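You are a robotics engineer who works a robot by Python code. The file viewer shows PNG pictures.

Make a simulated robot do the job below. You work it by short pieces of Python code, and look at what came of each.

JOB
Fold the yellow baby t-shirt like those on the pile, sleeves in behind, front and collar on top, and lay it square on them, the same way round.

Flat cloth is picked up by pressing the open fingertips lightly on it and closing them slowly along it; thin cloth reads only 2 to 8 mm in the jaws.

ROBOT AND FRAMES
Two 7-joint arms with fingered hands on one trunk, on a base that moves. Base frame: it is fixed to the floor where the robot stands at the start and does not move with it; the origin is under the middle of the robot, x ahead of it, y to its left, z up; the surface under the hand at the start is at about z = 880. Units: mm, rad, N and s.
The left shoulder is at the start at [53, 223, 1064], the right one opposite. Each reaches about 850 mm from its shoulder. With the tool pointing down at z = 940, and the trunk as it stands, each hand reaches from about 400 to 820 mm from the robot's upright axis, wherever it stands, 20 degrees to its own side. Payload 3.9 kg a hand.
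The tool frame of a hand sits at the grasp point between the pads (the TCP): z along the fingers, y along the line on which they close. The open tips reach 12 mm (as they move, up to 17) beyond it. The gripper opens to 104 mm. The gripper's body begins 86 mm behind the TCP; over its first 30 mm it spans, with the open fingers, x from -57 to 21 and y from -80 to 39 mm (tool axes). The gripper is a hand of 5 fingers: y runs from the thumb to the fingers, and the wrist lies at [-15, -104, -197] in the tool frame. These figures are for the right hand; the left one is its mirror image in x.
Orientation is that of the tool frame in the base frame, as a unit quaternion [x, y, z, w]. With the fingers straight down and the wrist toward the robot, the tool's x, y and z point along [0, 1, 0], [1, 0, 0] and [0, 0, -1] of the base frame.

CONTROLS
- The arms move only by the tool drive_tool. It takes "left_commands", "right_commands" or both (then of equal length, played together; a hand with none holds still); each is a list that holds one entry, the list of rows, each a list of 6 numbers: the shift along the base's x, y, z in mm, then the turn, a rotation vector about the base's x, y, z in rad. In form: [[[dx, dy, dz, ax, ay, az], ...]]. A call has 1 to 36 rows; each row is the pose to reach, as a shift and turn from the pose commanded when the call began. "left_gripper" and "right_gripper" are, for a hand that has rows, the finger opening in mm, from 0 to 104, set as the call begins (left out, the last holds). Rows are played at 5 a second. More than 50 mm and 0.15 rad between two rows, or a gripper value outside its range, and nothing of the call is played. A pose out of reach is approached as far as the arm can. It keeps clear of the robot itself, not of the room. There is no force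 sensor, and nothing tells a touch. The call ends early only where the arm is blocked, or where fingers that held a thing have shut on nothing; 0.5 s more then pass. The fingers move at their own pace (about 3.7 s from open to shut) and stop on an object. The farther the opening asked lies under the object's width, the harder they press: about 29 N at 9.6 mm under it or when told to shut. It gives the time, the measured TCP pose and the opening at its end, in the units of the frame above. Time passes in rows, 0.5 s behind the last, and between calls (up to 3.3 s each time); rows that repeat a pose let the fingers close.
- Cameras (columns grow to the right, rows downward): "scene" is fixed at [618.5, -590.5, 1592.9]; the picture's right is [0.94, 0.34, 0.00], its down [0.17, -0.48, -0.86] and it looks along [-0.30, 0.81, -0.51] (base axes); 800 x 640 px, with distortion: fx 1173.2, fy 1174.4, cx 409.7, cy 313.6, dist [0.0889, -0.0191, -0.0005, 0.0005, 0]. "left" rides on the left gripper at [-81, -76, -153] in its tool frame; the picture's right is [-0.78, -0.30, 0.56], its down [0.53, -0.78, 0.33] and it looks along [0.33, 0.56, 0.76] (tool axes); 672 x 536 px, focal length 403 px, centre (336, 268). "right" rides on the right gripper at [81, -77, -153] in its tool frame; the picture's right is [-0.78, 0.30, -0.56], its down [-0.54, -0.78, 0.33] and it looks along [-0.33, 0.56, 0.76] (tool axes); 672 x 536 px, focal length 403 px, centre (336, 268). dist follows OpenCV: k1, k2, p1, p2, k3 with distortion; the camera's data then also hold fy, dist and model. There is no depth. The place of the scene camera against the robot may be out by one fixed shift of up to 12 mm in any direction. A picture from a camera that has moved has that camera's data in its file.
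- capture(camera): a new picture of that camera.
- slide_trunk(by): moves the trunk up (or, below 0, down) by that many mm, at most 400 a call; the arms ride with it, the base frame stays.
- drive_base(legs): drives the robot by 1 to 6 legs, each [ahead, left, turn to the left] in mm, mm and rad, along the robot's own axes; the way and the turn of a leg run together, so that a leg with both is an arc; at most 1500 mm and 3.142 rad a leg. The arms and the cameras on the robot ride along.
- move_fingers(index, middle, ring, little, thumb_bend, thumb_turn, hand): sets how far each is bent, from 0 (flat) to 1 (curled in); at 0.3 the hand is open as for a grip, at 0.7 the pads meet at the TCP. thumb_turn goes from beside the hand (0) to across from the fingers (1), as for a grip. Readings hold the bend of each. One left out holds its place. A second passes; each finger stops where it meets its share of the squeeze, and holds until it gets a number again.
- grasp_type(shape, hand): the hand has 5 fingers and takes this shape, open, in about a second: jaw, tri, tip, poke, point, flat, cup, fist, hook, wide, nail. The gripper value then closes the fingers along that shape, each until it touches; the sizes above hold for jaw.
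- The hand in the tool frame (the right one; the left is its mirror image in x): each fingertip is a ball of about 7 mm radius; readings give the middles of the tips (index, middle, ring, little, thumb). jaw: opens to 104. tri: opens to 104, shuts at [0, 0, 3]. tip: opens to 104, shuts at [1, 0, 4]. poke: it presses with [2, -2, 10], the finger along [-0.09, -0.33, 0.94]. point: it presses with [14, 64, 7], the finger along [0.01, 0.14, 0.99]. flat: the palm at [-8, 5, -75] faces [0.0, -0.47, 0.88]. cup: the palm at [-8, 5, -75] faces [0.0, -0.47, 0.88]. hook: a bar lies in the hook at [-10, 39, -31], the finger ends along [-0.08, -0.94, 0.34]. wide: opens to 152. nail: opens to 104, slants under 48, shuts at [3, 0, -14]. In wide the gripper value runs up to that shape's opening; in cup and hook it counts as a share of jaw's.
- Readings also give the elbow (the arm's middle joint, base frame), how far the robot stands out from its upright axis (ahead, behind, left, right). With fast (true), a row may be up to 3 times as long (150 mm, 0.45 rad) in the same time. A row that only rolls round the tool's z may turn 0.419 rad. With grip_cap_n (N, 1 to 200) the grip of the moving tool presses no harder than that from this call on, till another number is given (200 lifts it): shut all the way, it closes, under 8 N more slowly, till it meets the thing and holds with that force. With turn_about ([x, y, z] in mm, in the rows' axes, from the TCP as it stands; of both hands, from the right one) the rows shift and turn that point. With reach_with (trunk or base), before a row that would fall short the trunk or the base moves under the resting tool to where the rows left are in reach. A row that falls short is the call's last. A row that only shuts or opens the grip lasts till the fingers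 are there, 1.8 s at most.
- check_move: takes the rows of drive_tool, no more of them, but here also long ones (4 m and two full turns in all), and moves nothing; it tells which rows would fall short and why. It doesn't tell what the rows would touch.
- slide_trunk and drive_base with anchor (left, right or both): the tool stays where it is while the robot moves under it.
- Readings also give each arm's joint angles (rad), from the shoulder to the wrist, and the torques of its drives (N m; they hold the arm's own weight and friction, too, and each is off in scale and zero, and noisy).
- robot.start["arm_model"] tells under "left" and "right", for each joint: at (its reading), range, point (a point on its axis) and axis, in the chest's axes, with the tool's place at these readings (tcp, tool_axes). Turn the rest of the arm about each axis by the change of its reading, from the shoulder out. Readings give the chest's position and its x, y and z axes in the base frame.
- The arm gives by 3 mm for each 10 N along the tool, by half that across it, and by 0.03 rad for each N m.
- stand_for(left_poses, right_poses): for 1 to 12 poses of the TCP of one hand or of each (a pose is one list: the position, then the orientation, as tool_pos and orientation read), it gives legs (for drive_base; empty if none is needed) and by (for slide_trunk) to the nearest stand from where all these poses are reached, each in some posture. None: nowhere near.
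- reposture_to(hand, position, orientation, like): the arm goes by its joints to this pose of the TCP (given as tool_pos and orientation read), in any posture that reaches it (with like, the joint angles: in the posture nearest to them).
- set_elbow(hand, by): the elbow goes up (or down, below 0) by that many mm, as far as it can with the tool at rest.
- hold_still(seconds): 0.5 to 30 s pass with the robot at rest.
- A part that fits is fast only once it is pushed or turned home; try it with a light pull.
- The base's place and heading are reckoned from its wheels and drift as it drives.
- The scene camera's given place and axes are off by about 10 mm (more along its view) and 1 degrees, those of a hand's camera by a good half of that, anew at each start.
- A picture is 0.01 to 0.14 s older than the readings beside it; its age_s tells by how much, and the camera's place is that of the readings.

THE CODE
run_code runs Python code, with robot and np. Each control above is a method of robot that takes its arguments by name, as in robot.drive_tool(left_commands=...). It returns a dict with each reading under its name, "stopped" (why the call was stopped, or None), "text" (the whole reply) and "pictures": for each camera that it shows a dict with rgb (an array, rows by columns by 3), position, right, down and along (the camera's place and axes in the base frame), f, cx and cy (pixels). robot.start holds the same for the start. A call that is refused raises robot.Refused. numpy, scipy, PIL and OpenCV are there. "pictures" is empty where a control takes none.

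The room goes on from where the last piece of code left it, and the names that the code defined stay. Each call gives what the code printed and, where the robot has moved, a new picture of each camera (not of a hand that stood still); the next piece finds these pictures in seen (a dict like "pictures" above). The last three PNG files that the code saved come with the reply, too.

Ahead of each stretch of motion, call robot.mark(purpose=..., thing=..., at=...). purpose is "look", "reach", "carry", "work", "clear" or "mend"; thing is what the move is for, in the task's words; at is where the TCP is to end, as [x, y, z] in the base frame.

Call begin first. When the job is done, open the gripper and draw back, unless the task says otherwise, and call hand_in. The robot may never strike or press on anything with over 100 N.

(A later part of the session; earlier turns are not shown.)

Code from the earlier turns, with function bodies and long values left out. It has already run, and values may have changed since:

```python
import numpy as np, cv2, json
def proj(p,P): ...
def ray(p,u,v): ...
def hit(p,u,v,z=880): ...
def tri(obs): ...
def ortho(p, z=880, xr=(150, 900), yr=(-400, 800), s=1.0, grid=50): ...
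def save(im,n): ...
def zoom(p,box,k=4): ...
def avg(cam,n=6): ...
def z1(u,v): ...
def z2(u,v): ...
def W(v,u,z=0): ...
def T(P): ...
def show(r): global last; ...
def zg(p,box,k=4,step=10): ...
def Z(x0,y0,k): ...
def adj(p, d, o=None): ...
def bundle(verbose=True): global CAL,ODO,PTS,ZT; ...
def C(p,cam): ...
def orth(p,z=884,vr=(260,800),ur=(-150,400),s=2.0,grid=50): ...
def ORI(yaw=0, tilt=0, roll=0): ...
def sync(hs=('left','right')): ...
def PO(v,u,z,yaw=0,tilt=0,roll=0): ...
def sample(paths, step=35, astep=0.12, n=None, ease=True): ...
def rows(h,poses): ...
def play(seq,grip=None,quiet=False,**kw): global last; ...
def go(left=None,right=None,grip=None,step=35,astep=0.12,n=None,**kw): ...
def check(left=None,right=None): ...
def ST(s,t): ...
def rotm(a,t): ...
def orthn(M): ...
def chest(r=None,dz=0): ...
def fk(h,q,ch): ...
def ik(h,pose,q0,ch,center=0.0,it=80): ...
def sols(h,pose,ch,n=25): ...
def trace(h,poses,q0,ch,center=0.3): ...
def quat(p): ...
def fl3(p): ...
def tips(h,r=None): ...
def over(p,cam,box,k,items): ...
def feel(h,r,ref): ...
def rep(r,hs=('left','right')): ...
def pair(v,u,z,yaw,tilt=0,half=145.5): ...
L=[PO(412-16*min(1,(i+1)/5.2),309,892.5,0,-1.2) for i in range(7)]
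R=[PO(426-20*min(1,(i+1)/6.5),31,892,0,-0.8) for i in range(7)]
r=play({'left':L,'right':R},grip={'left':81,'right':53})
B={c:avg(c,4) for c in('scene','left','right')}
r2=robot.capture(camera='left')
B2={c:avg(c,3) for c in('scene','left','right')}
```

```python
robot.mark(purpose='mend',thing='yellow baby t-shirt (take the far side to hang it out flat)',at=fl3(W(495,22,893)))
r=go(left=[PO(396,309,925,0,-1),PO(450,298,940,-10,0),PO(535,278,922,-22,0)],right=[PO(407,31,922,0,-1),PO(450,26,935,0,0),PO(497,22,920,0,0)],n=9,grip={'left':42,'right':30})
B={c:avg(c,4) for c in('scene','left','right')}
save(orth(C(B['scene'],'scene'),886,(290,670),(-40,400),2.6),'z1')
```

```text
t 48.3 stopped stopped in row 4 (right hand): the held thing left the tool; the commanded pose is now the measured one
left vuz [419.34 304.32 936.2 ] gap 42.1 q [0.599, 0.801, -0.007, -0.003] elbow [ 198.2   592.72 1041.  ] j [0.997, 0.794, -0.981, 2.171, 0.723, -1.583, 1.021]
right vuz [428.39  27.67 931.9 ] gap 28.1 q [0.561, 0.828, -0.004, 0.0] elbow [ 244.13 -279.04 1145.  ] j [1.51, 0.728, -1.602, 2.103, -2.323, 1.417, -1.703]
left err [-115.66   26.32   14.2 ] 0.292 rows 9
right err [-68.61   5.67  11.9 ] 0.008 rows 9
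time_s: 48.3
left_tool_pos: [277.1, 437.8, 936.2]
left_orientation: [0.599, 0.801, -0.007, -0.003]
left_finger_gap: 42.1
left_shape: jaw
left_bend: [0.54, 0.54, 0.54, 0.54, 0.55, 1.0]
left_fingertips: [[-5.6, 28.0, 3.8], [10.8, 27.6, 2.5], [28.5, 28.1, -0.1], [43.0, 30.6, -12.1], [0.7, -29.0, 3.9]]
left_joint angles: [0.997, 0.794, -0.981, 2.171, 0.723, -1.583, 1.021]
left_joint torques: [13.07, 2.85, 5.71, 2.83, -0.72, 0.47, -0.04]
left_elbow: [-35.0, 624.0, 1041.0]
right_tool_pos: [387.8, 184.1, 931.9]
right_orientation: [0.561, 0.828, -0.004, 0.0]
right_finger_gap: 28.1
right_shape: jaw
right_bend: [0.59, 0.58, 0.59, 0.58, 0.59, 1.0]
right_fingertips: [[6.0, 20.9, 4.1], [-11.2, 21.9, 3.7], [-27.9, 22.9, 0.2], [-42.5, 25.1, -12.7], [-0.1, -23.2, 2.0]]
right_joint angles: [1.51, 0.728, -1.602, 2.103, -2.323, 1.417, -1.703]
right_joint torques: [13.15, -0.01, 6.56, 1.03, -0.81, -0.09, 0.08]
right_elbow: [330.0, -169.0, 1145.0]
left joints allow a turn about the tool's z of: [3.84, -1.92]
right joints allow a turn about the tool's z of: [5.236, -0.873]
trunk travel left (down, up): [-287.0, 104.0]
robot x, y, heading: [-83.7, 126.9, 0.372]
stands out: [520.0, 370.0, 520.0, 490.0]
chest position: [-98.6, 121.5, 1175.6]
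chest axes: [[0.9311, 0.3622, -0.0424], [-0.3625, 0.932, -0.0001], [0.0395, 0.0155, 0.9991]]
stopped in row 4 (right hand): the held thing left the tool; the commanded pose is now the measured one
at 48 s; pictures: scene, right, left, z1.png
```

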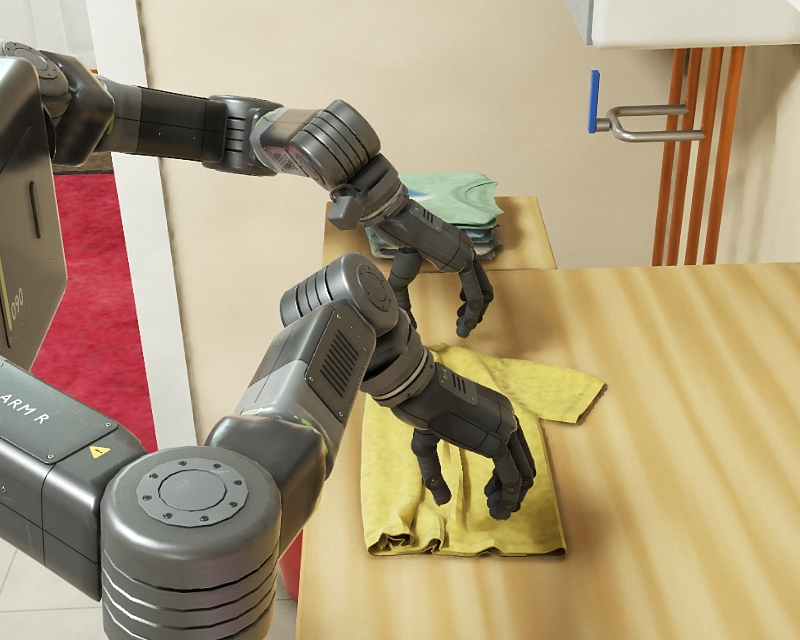

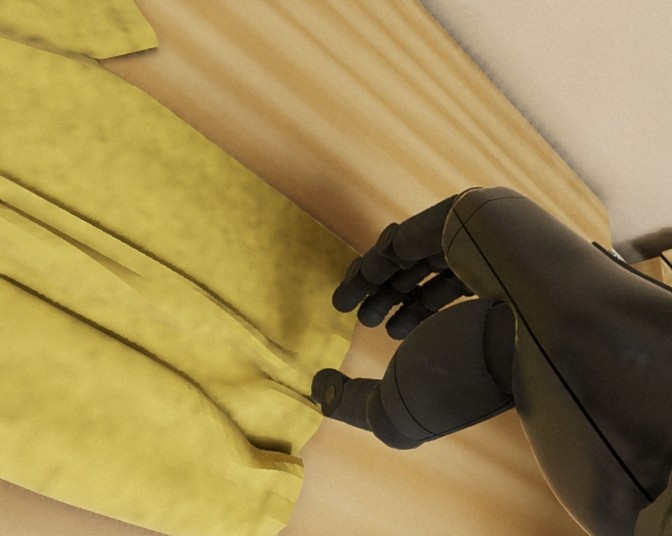

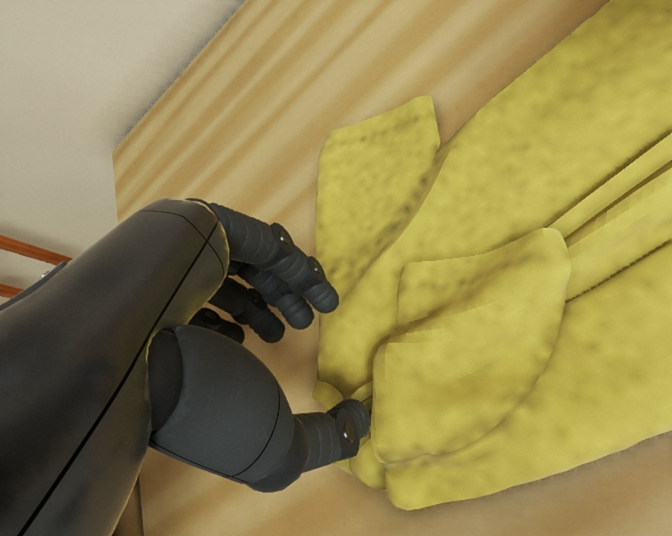

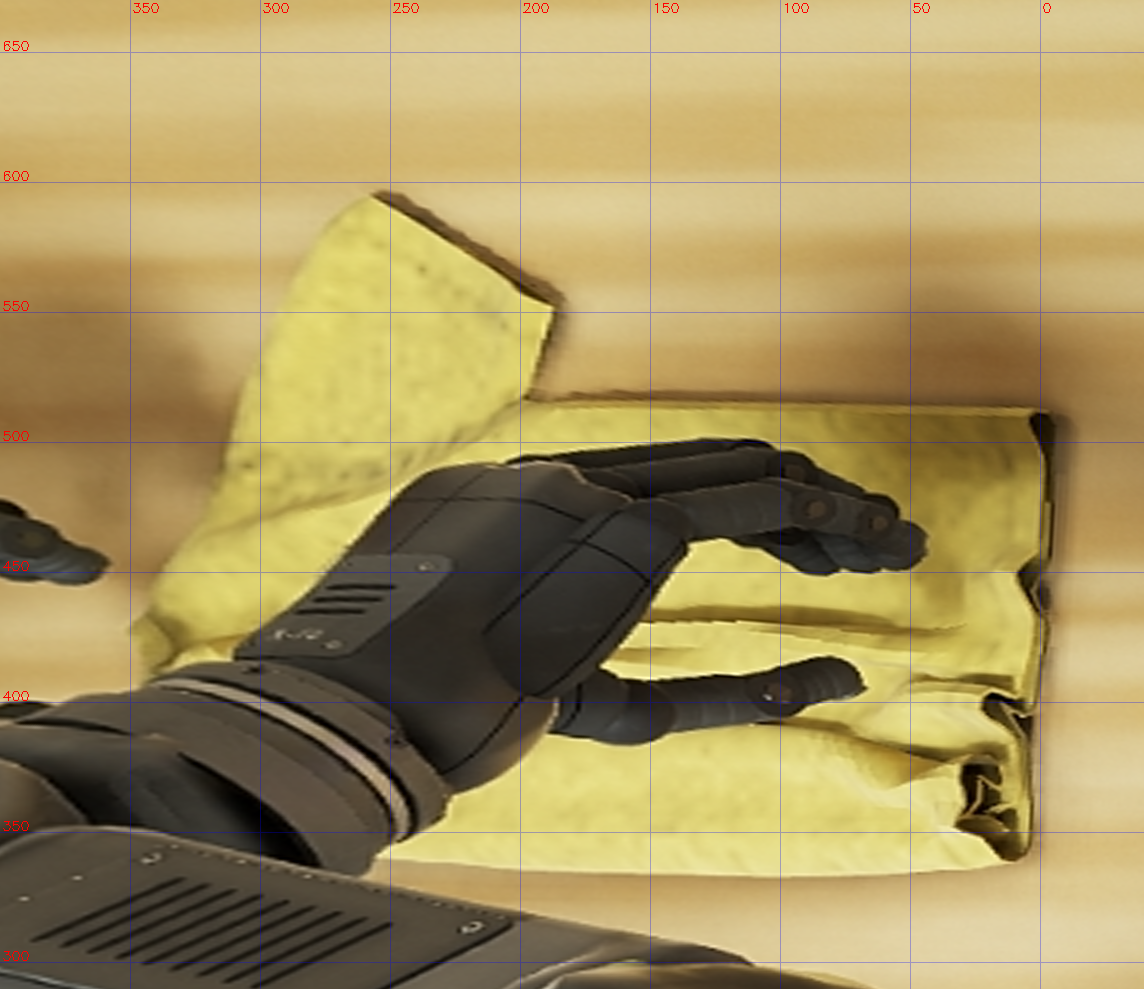

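```python
sync()
r=go(left=[PO(490,290,938,-14,0),PO(537,277,910,-20,0)],right=[PO(470,24,930,0,0),PO(496,22,910,0,0)],n=6,grip={'left':42,'right':28})
REF=r
B={c:avg(c,4) for c in('scene','left','right')}
it=[(np.array([P[0],P[1],885]),7,(0,160,0)) for h in('left','right') for P in tips(h)]
save(over(B['scene'],'scene',(340,310,660,580),4,it),'z1')
save(over(B['right'],'right',(160,200,460,480),4,it),'z2')
save(over(B['left'],'left',(220,200,520,480),4,it),'z3')
```

```text
t 50.0 stopped None
left vuz [536.36 277.34 910.2 ] gap 42.4 q [0.697, 0.718, 0.002, -0.001] elbow [ 239.7   542.84 1038.  ] j [1.075, 0.606, -1.007, 1.658, 0.815, -1.262, 0.541]
right vuz [494.88  21.66 910.7 ] gap 28.1 q [0.561, 0.828, 0.001, -0.002] elbow [ 254.13 -264.72 1135.  ] j [1.477, 0.672, -1.606, 1.847, -2.327, 1.262, -1.84]
left err [-0.64  0.34  0.2 ] 0.004 rows 6
right err [-1.12 -0.34  0.7 ] 0.005 rows 6
at 50 s; pictures: scene, right, left, z1.png, z2.png, z3.png
```

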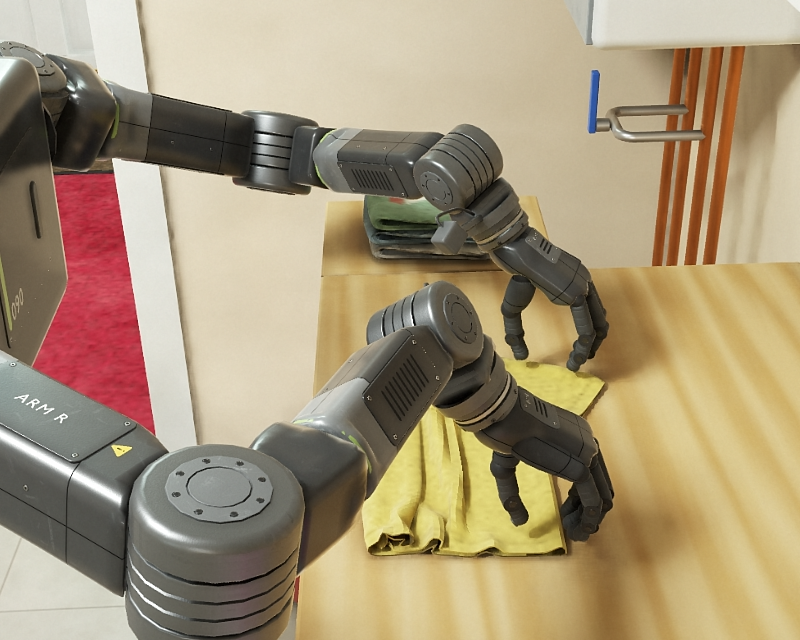

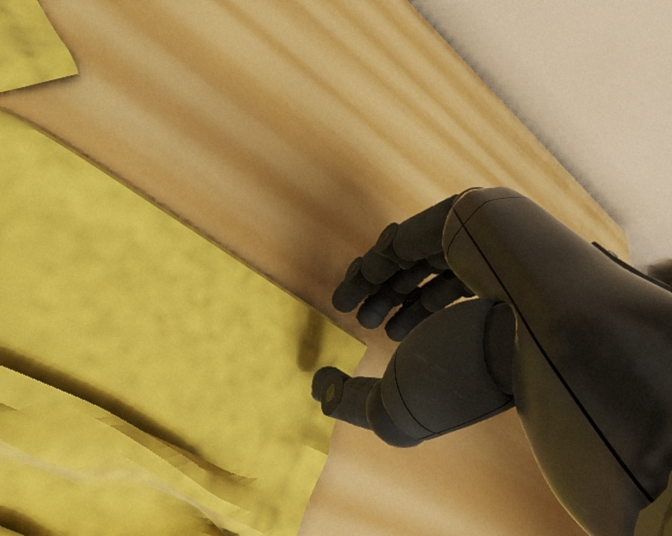

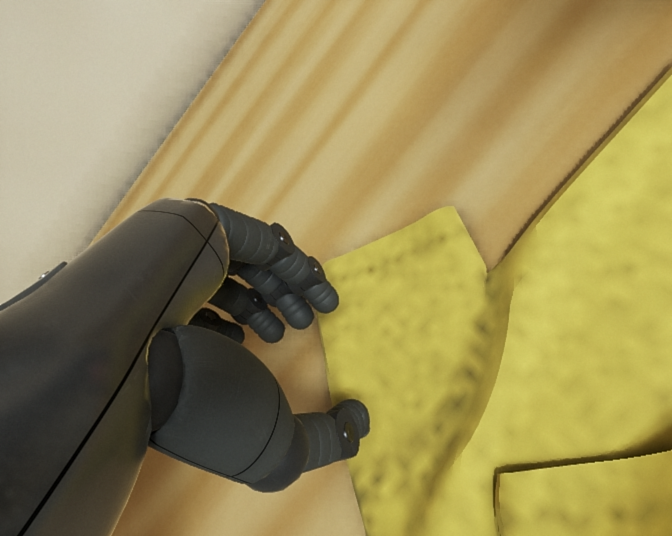

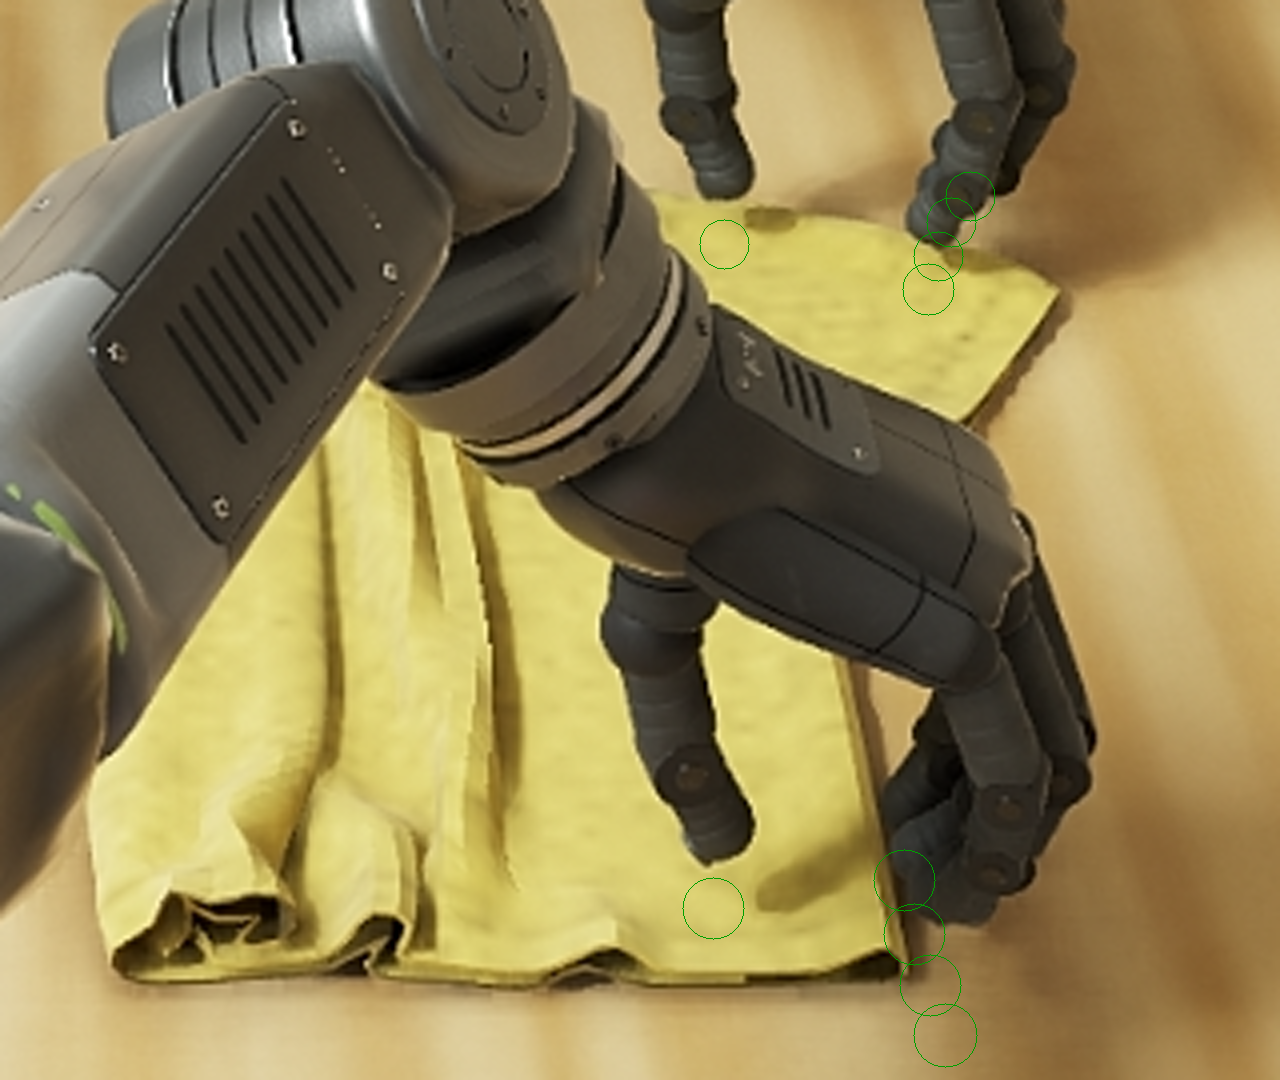

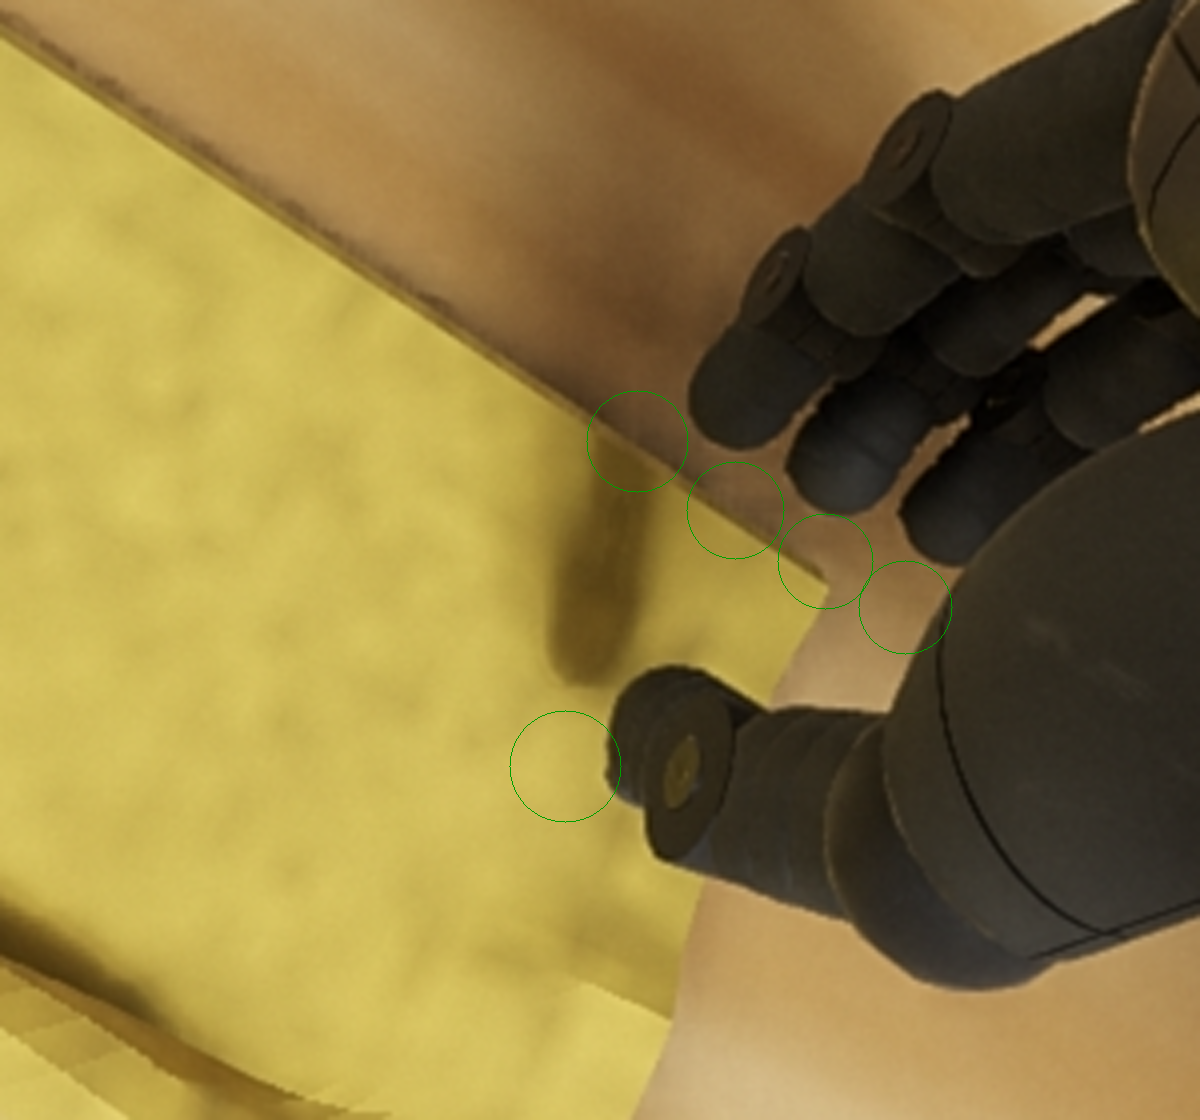

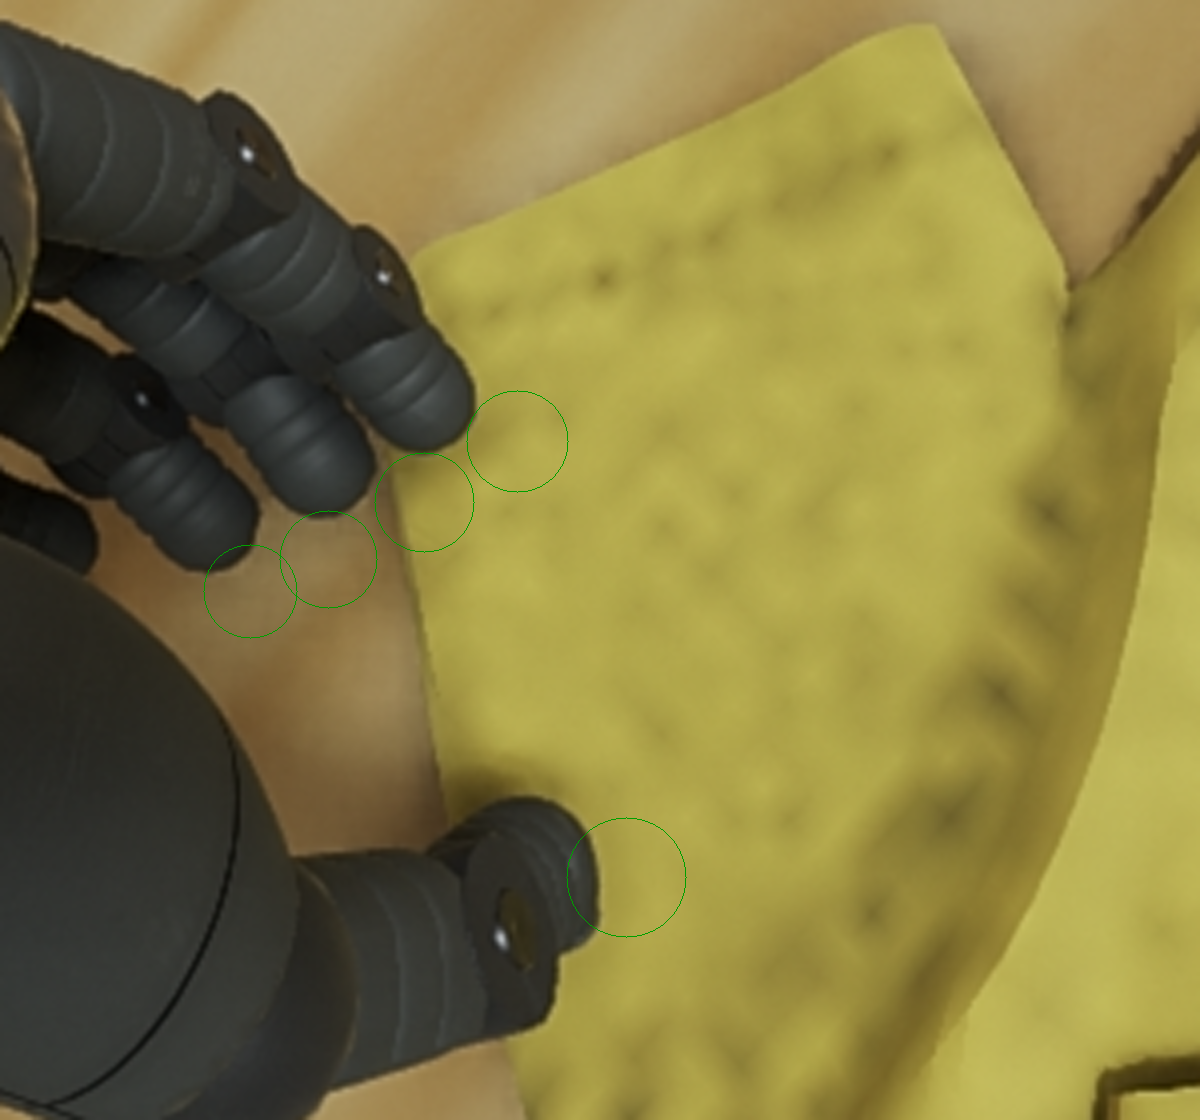

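```python
pL=(538,276);pR=(493,21)
r=go(left=[PO(*pL,892.5,-20)],right=[PO(*pR,892,0)],n=4,quiet=True); rep(r)
r=play({'left':[PO(*pL,z,-20) for z in np.linspace(892,891.5,8)],'right':[PO(*pR,z,0) for z in np.linspace(891.5,891,8)]},grip={'left':0,'right':0}); rep(r)
B={c:avg(c,4) for c in('scene','left','right')}
save(zoom(B['scene'],(420,330,660,580),4),'z1');save(zoom(B['right'],(200,180,460,460),4),'z2');save(zoom(B['left'],(200,200,480,500),4),'z3')
```

```text
left z 893.6 cmd 892.5 F [ 0.98 -0.11  0.98] dt [-1.28  0.99 -0.46  0.08  0.21 -0.17 -0.08] gap 42.4 tips [[-5.6, 28.0, 3.8], [10.8, 27.6, 2.5], [0.7, -29.0, 3.9]]
right z 893.1 cmd 892.0 F [0.97 0.49 1.25] dt [-0.4  -0.67 -0.66 -0.47  0.31  0.21 -0.1 ] gap 28.1 tips [[6.4, 21.1, 4.1], [-11.2, 21.2, 4.1], [0.2, -21.3, 3.1]]
t 55.0 stopped None
left vuz [537.47 276.36 894.  ] gap 0.0 q [0.697, 0.718, 0.002, 0.0] elbow [ 236.73  540.79 1031.  ] j [1.047, 0.599, -1.016, 1.639, 0.791, -1.227, 0.538]
right vuz [492.24  21.52 893.5 ] gap 0.0 q [0.561, 0.828, 0.001, -0.002] elbow [ 253.2  -264.35 1126.  ] j [1.445, 0.67, -1.621, 1.841, -2.365, 1.239, -1.822]
left err [-0.53  0.36  2.5 ] 0.004 rows 8
right err [-0.76  0.52  2.5 ] 0.005 rows 8
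left z 894.0 cmd 891.5 F [ 0.52 -0.15  4.02] dt [-2.41  0.92 -1.71 -0.54  0.23 -0.43 -0.1 ] gap 0.0 tips [[-6.9, 4.7, 5.3], [7.0, 4.9, 4.2], [0.0, -8.9, 3.7]]
right z 893.5 cmd 891.0 F [-0.04  0.87  3.6 ] dt [-1.46  0.06 -1.57 -0.64  0.28  0.34 -0.07] gap 0.0 tips [[6.6, 0.3, 3.8], [-12.3, -0.8, 3.7], [-0.6, -8.6, 3.5]]
at 55 s; pictures: scene, right, left, z1.png, z2.png, z3.png
```

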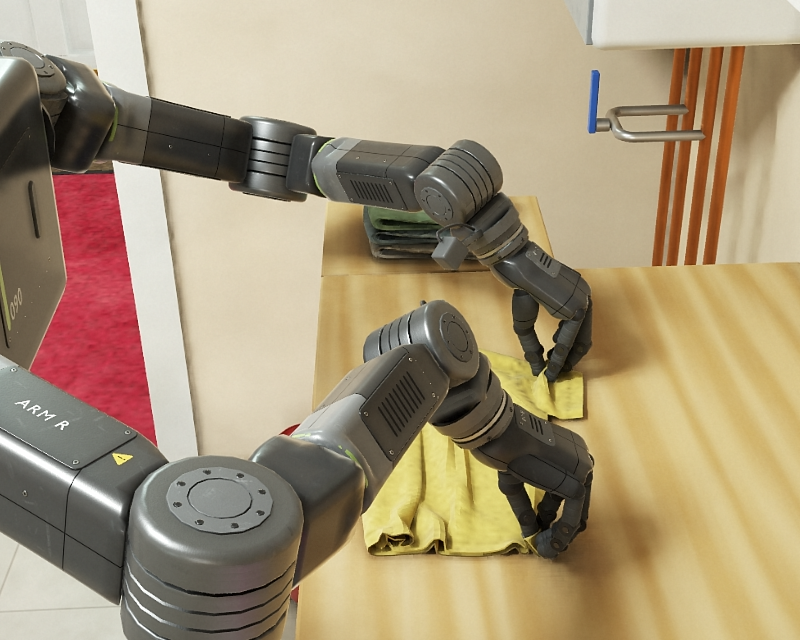

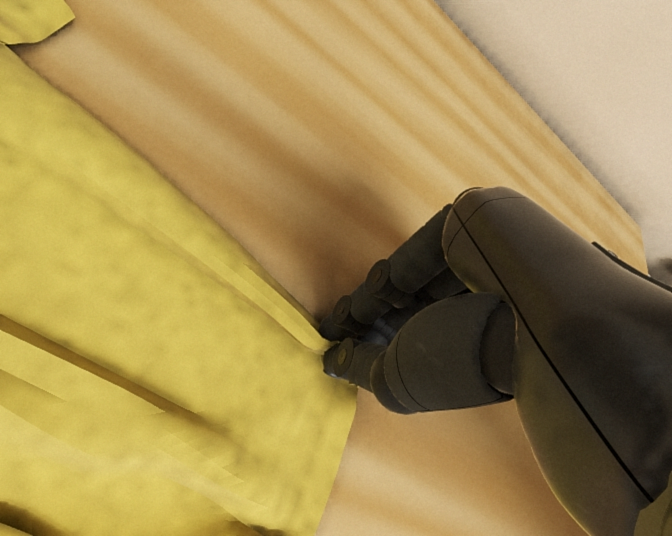

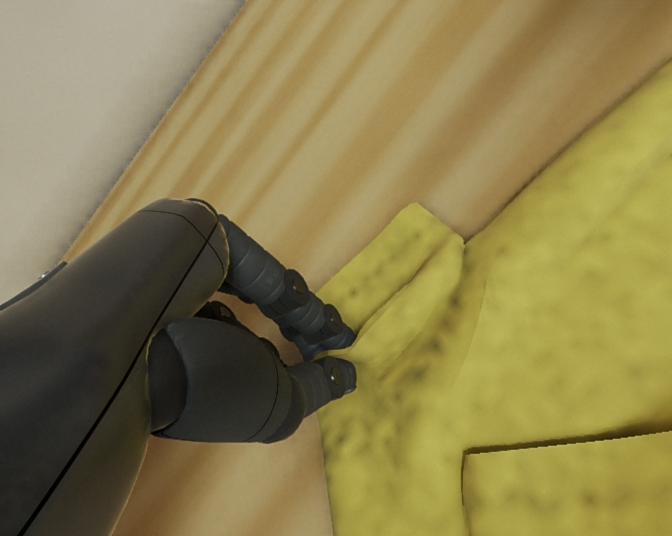

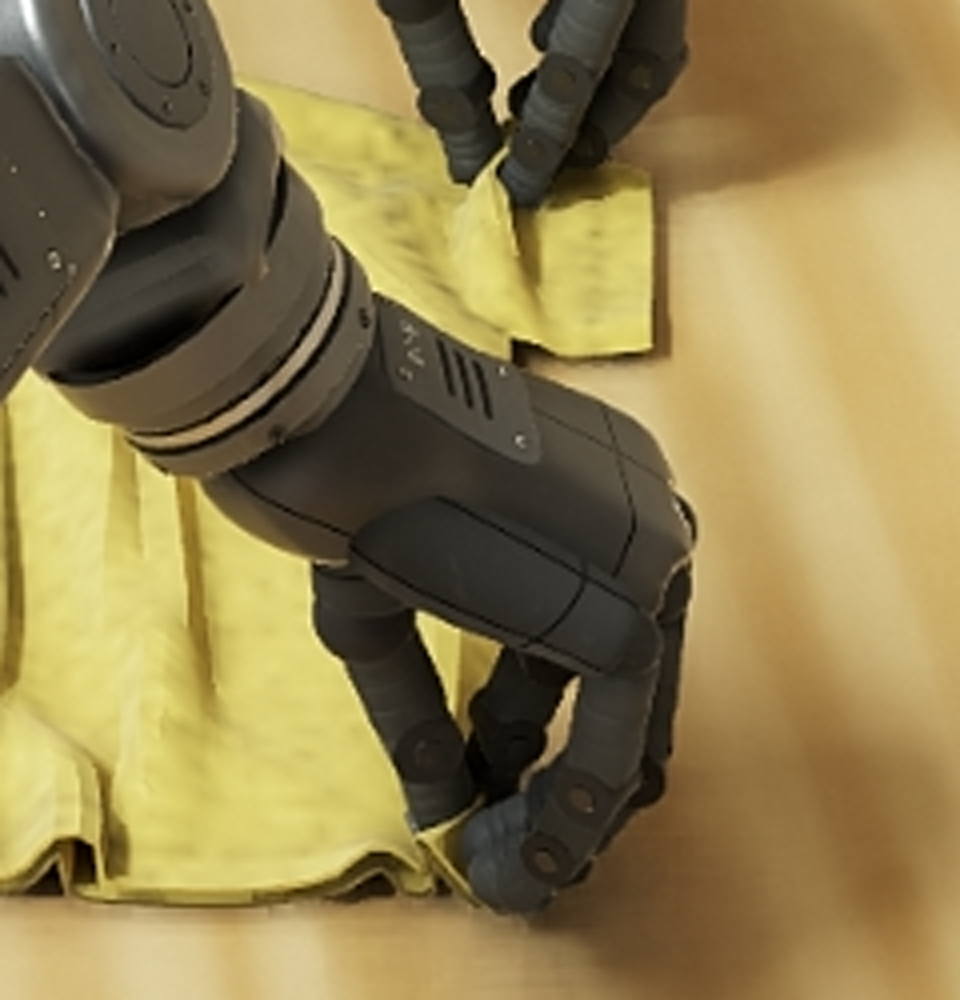

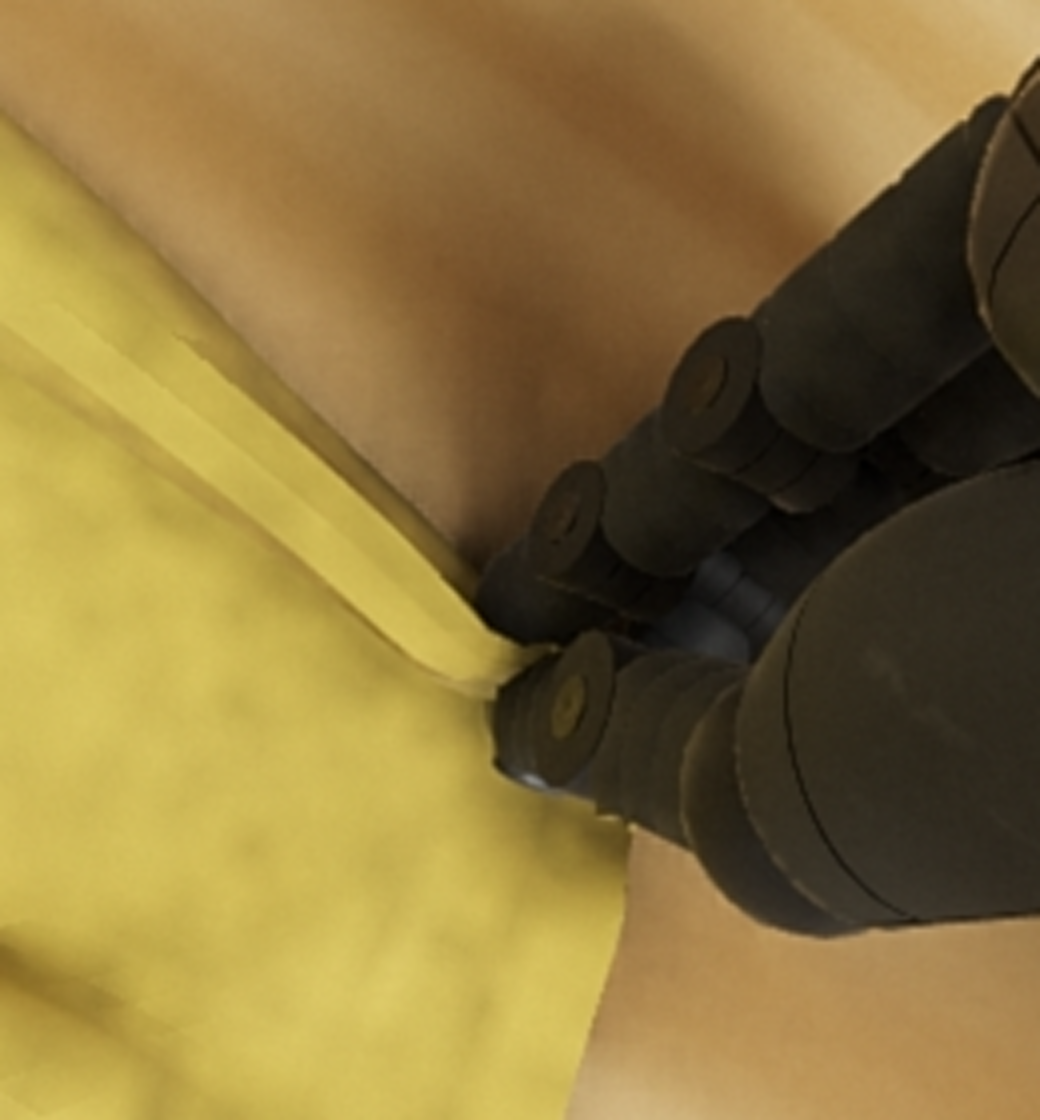

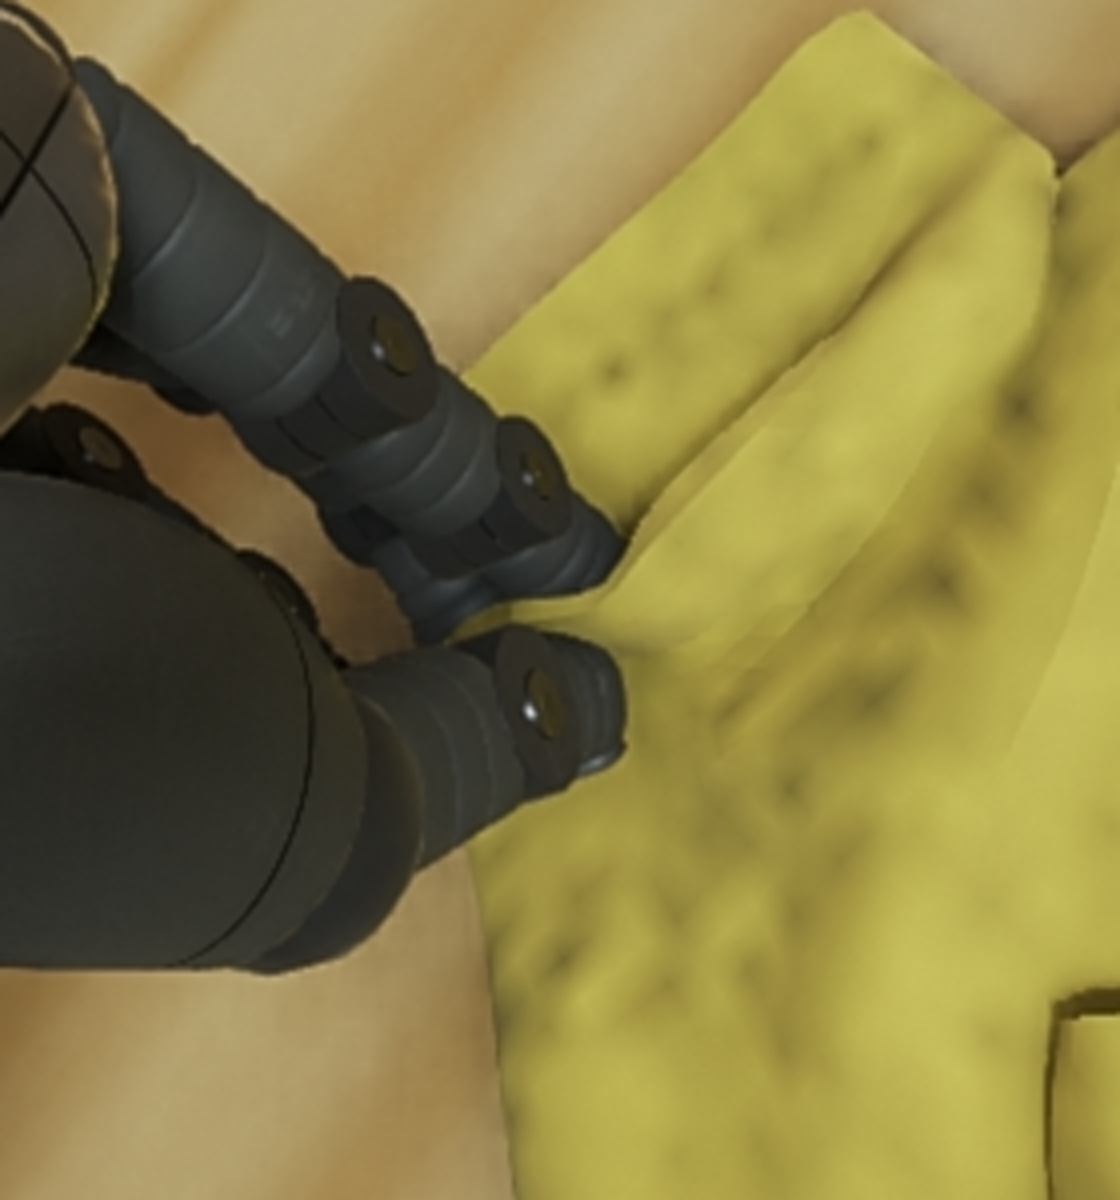

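```python
UL,UR=274,22
up=[(PO(536,276,915,-20),PO(493,21,905,0)),(PO(490,UL,1050,-18),PO(475,UR,1000,0)),(PO(410,UL,1195,-15,8),PO(410,UR,1135,0,8)),(PO(340,UL,1260,-15,12),PO(340,UR,1200,0,12))]
dn=[(PO(375,UL,1225,-15,10),PO(375,UR,1168,0,10)),(PO(520,UL,1095,-15,5),PO(520,UR,1045,0,5)),(PO(665,UL,955,-15,0),PO(648,UR,918,0,0))]
check(left=[a for a,b in up+dn],right=[b for a,b in up+dn])
trace('left',[a for a,b in up+dn],last['left_joint angles'],chest());trace('right',[b for a,b in up+dn],last['right_joint angles'],chest())
```

```text
every row is in reach
left fingertips at the last pose, as now bent (base frame): [[520.0, 493.0, 950.0], [520.0, 507.0, 951.0], [511.0, 528.0, 954.0], [511.0, 543.0, 967.0], [506.0, 499.0, 951.0]]
right fingertips at the last pose, as now bent (base frame): [[591.0, 266.0, 915.0], [597.0, 248.0, 914.0], [603.0, 234.0, 918.0], [611.0, 220.0, 930.0], [585.0, 255.0, 915.0]]
   left [536. 276. 915.] [ 1.15  0.64 -1.1   1.66  0.87 -1.22  0.59] err 0.0 elbow [ 245.  549. 1059.] m 0.78
   left [ 490.  274. 1050.] [ 1.56  0.74 -1.26  1.85  1.15 -1.38  0.79] err 0.0 elbow [ 251.  574. 1165.] m 0.62
   left [ 410.  274. 1195.] [ 2.05  0.83 -1.37  2.06  1.42 -1.47  1.01] err 0.0 elbow [ 207.  597. 1276.] m 0.46
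   left [ 340.  274. 1260.] [ 2.3   0.86 -1.33  2.14  1.61 -1.54  1.1 ] err 0.0 elbow [ 169.  605. 1320.] m 0.37
   left [ 375.  274. 1225.] [ 2.2   0.86 -1.4   2.12  1.52 -1.47  1.07] err 0.0 elbow [ 184.  604. 1303.] m 0.4
   left [ 520.  274. 1095.] [ 1.82  0.73 -1.5   1.77  1.23 -1.24  0.86] err 0.0 elbow [ 247.  571. 1227.] m 0.74
   left [665. 274. 955.] [ 1.51  0.37 -1.42  0.96  1.2  -1.    0.39] err 0.0 elbow [ 306.  468. 1143.] m 0.77
   right [493.  21. 905.] [ 1.56  0.66 -1.73  1.85 -2.3   1.21 -1.78] err 0.0 elbow [ 260. -263. 1155.] m 0.56
   right [ 475.   22. 1000.] [ 1.8   0.69 -1.72  1.94 -2.07  1.3  -1.8 ] err 0.0 elbow [ 251. -271. 1218.] m 0.57
   right [ 410.   22. 1135.] [ 2.15  0.75 -1.65  2.16 -1.86  1.46 -1.72] err 0.0 elbow [ 207. -287. 1299.] m 0.35
   right [ 340.   22. 1200.] [ 2.36  0.78 -1.55  2.28 -1.66  1.58 -1.64] err 0.0 elbow [ 169. -293. 1340.] m 0.23
   right [ 375.   22. 1168.] [ 2.27  0.77 -1.62  2.23 -1.77  1.51 -1.67] err 0.0 elbow [ 188. -291. 1322.] m 0.28
   right [ 520.   22. 1045.] [ 1.89  0.64 -1.74  1.81 -2.05  1.24 -1.87] err 0.0 elbow [ 253. -259. 1244.] m 0.7
   right [648.  22. 918.] [ 1.61  0.35 -1.77  1.07 -1.99  0.94 -2.23] err 0.0 elbow [ 304. -172. 1166.] m 0.75
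at 55 s; pictures: scene
```

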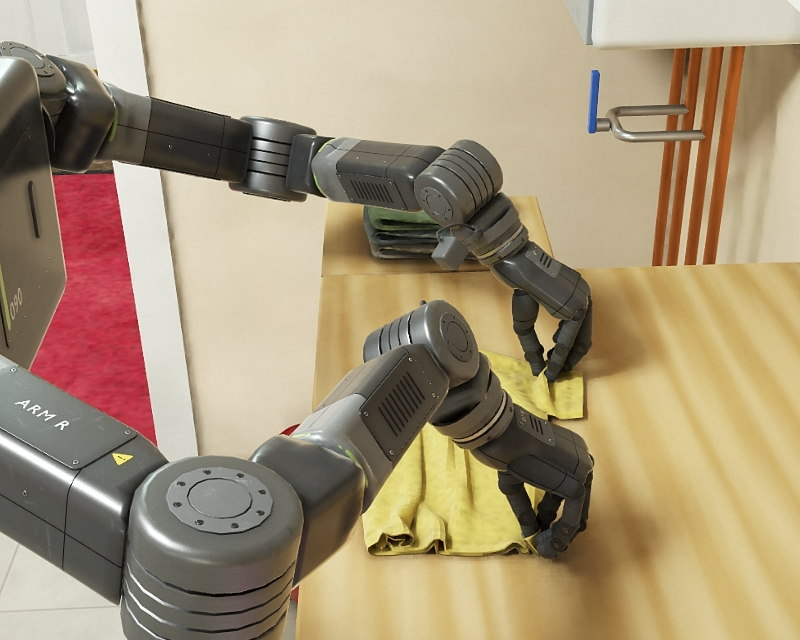

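```python
robot.mark(purpose='mend',thing='yellow baby t-shirt (hang it out flat)',at=fl3(W(340,UR,1200)))
r=go(left=[a for a,b in up],right=[b for a,b in up],step=28)
B={c:avg(c,3) for c in('scene','left','right')}
```

```text
t 58.9 stopped None
left vuz [ 338.52  274.59 1260.9 ] gap 0.0 q [0.66, 0.744, 0.077, 0.068] elbow [ 213.81  588.66 1281.  ] j [2.035, 0.78, -1.018, 2.142, 1.511, -1.759, 1.107]
right vuz [ 338.8    21.88 1200.4 ] gap 0.0 q [0.559, 0.823, 0.087, 0.056] elbow [ 204.03 -287.84 1297.  ] j [2.119, 0.763, -1.281, 2.292, -1.731, 1.758, -1.665]
left err [-1.48  0.59  0.9 ] 0.004 rows 17
right err [-1.2  -0.12  0.4 ] 0.006 rows 17
at 63 s; pictures: scene, right, left
```

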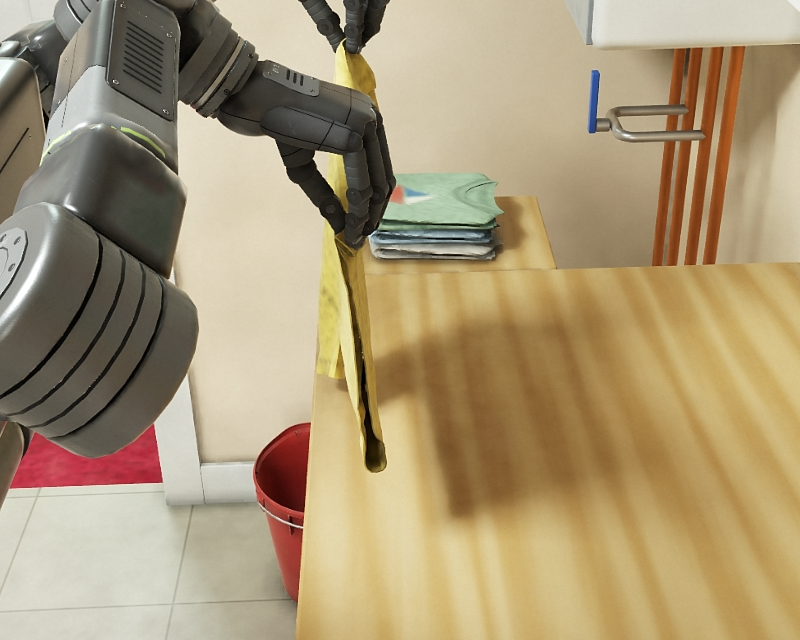

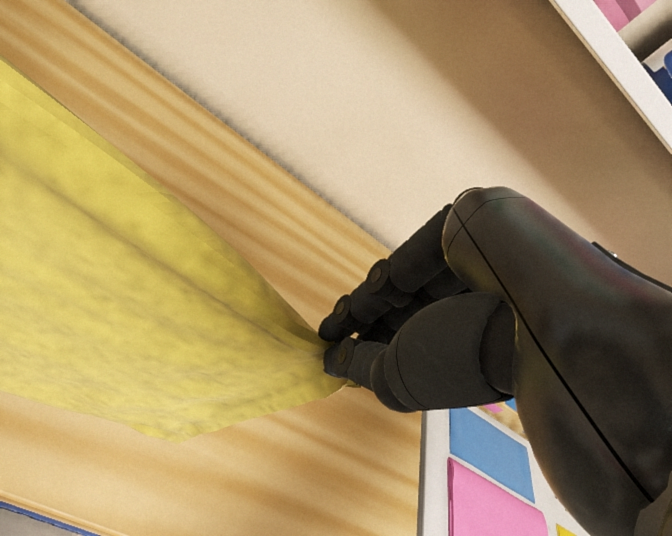

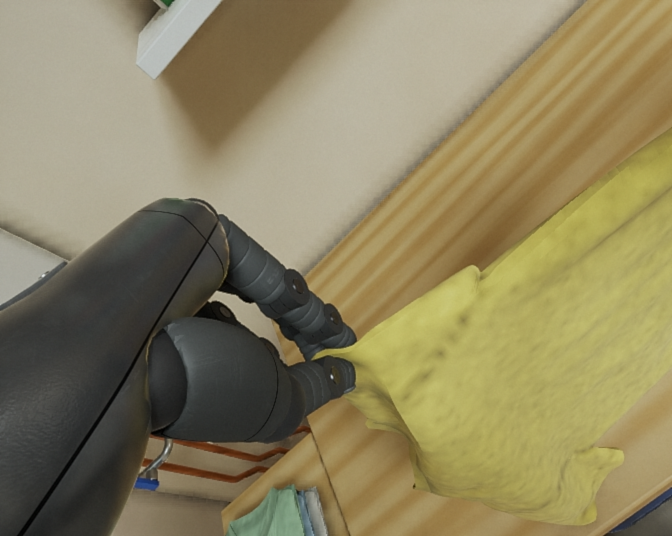

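```python
save(zoom(B['scene'],(290,20,420,490),2),'z1');save(zoom(B['left'],(300,240,672,536),3),'z2')
sB,lB,rB=C(B['scene'],'scene'),C(B['left'],'left'),C(B['right'],'right')
for a,b in(((317,373),(594,521)),((345,378),(622,455))):
    X,e=tri([(sB,*a),(lB,*b)]);print(T(X),e)
X,e=tri([(sB,375,471),(rB,176,441)]);print(T(X),e)
```

```text
[288.43 265.51 906.15] [array([-0.8,  0.2]), array([-0.9, -0.9])]
[314.13 206.82 935.87] [array([-6.3,  1.8]), array([-7.5, -5.8])]
[345.59  20.31 964.52] [array([-2.8,  1.1]), array([ 1. , -3.2])]
at 63 s; pictures: z1.png, z2.png
```

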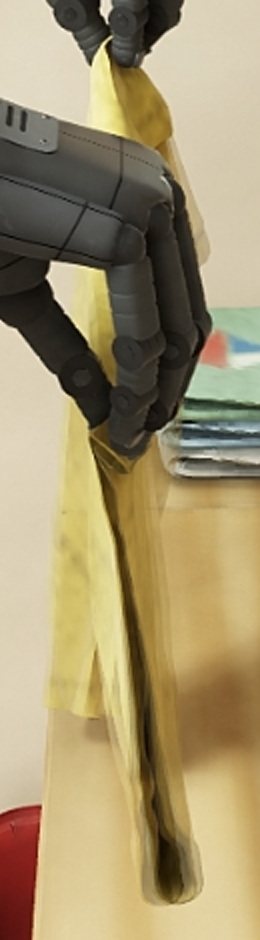

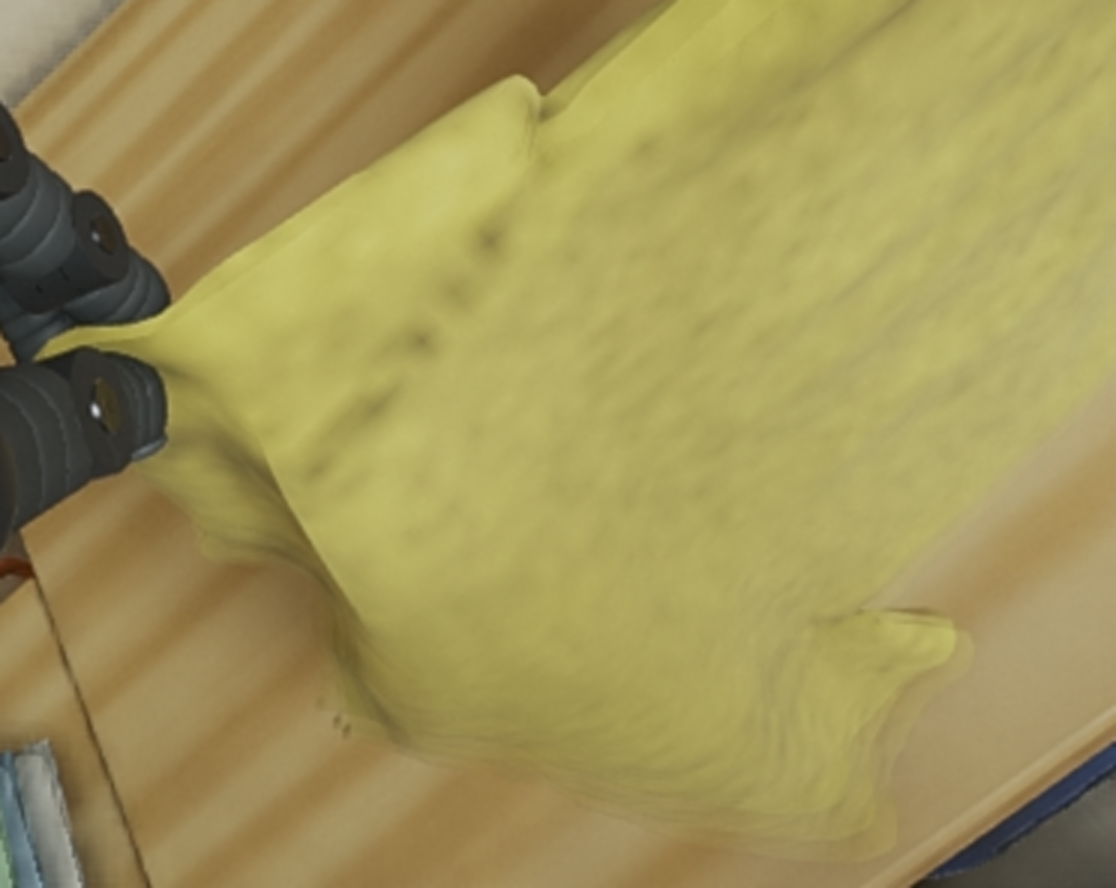

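```python
B={c:robot.capture(camera=c)['pictures'][c] for c in('scene','left','right')}
save(zoom(B['scene'],(290,20,420,490),3),'z1');save(zoom(B['left'],(300,240,672,536),3),'z2')
```

```text
at 63 s; pictures: z1.png, z2.png
```

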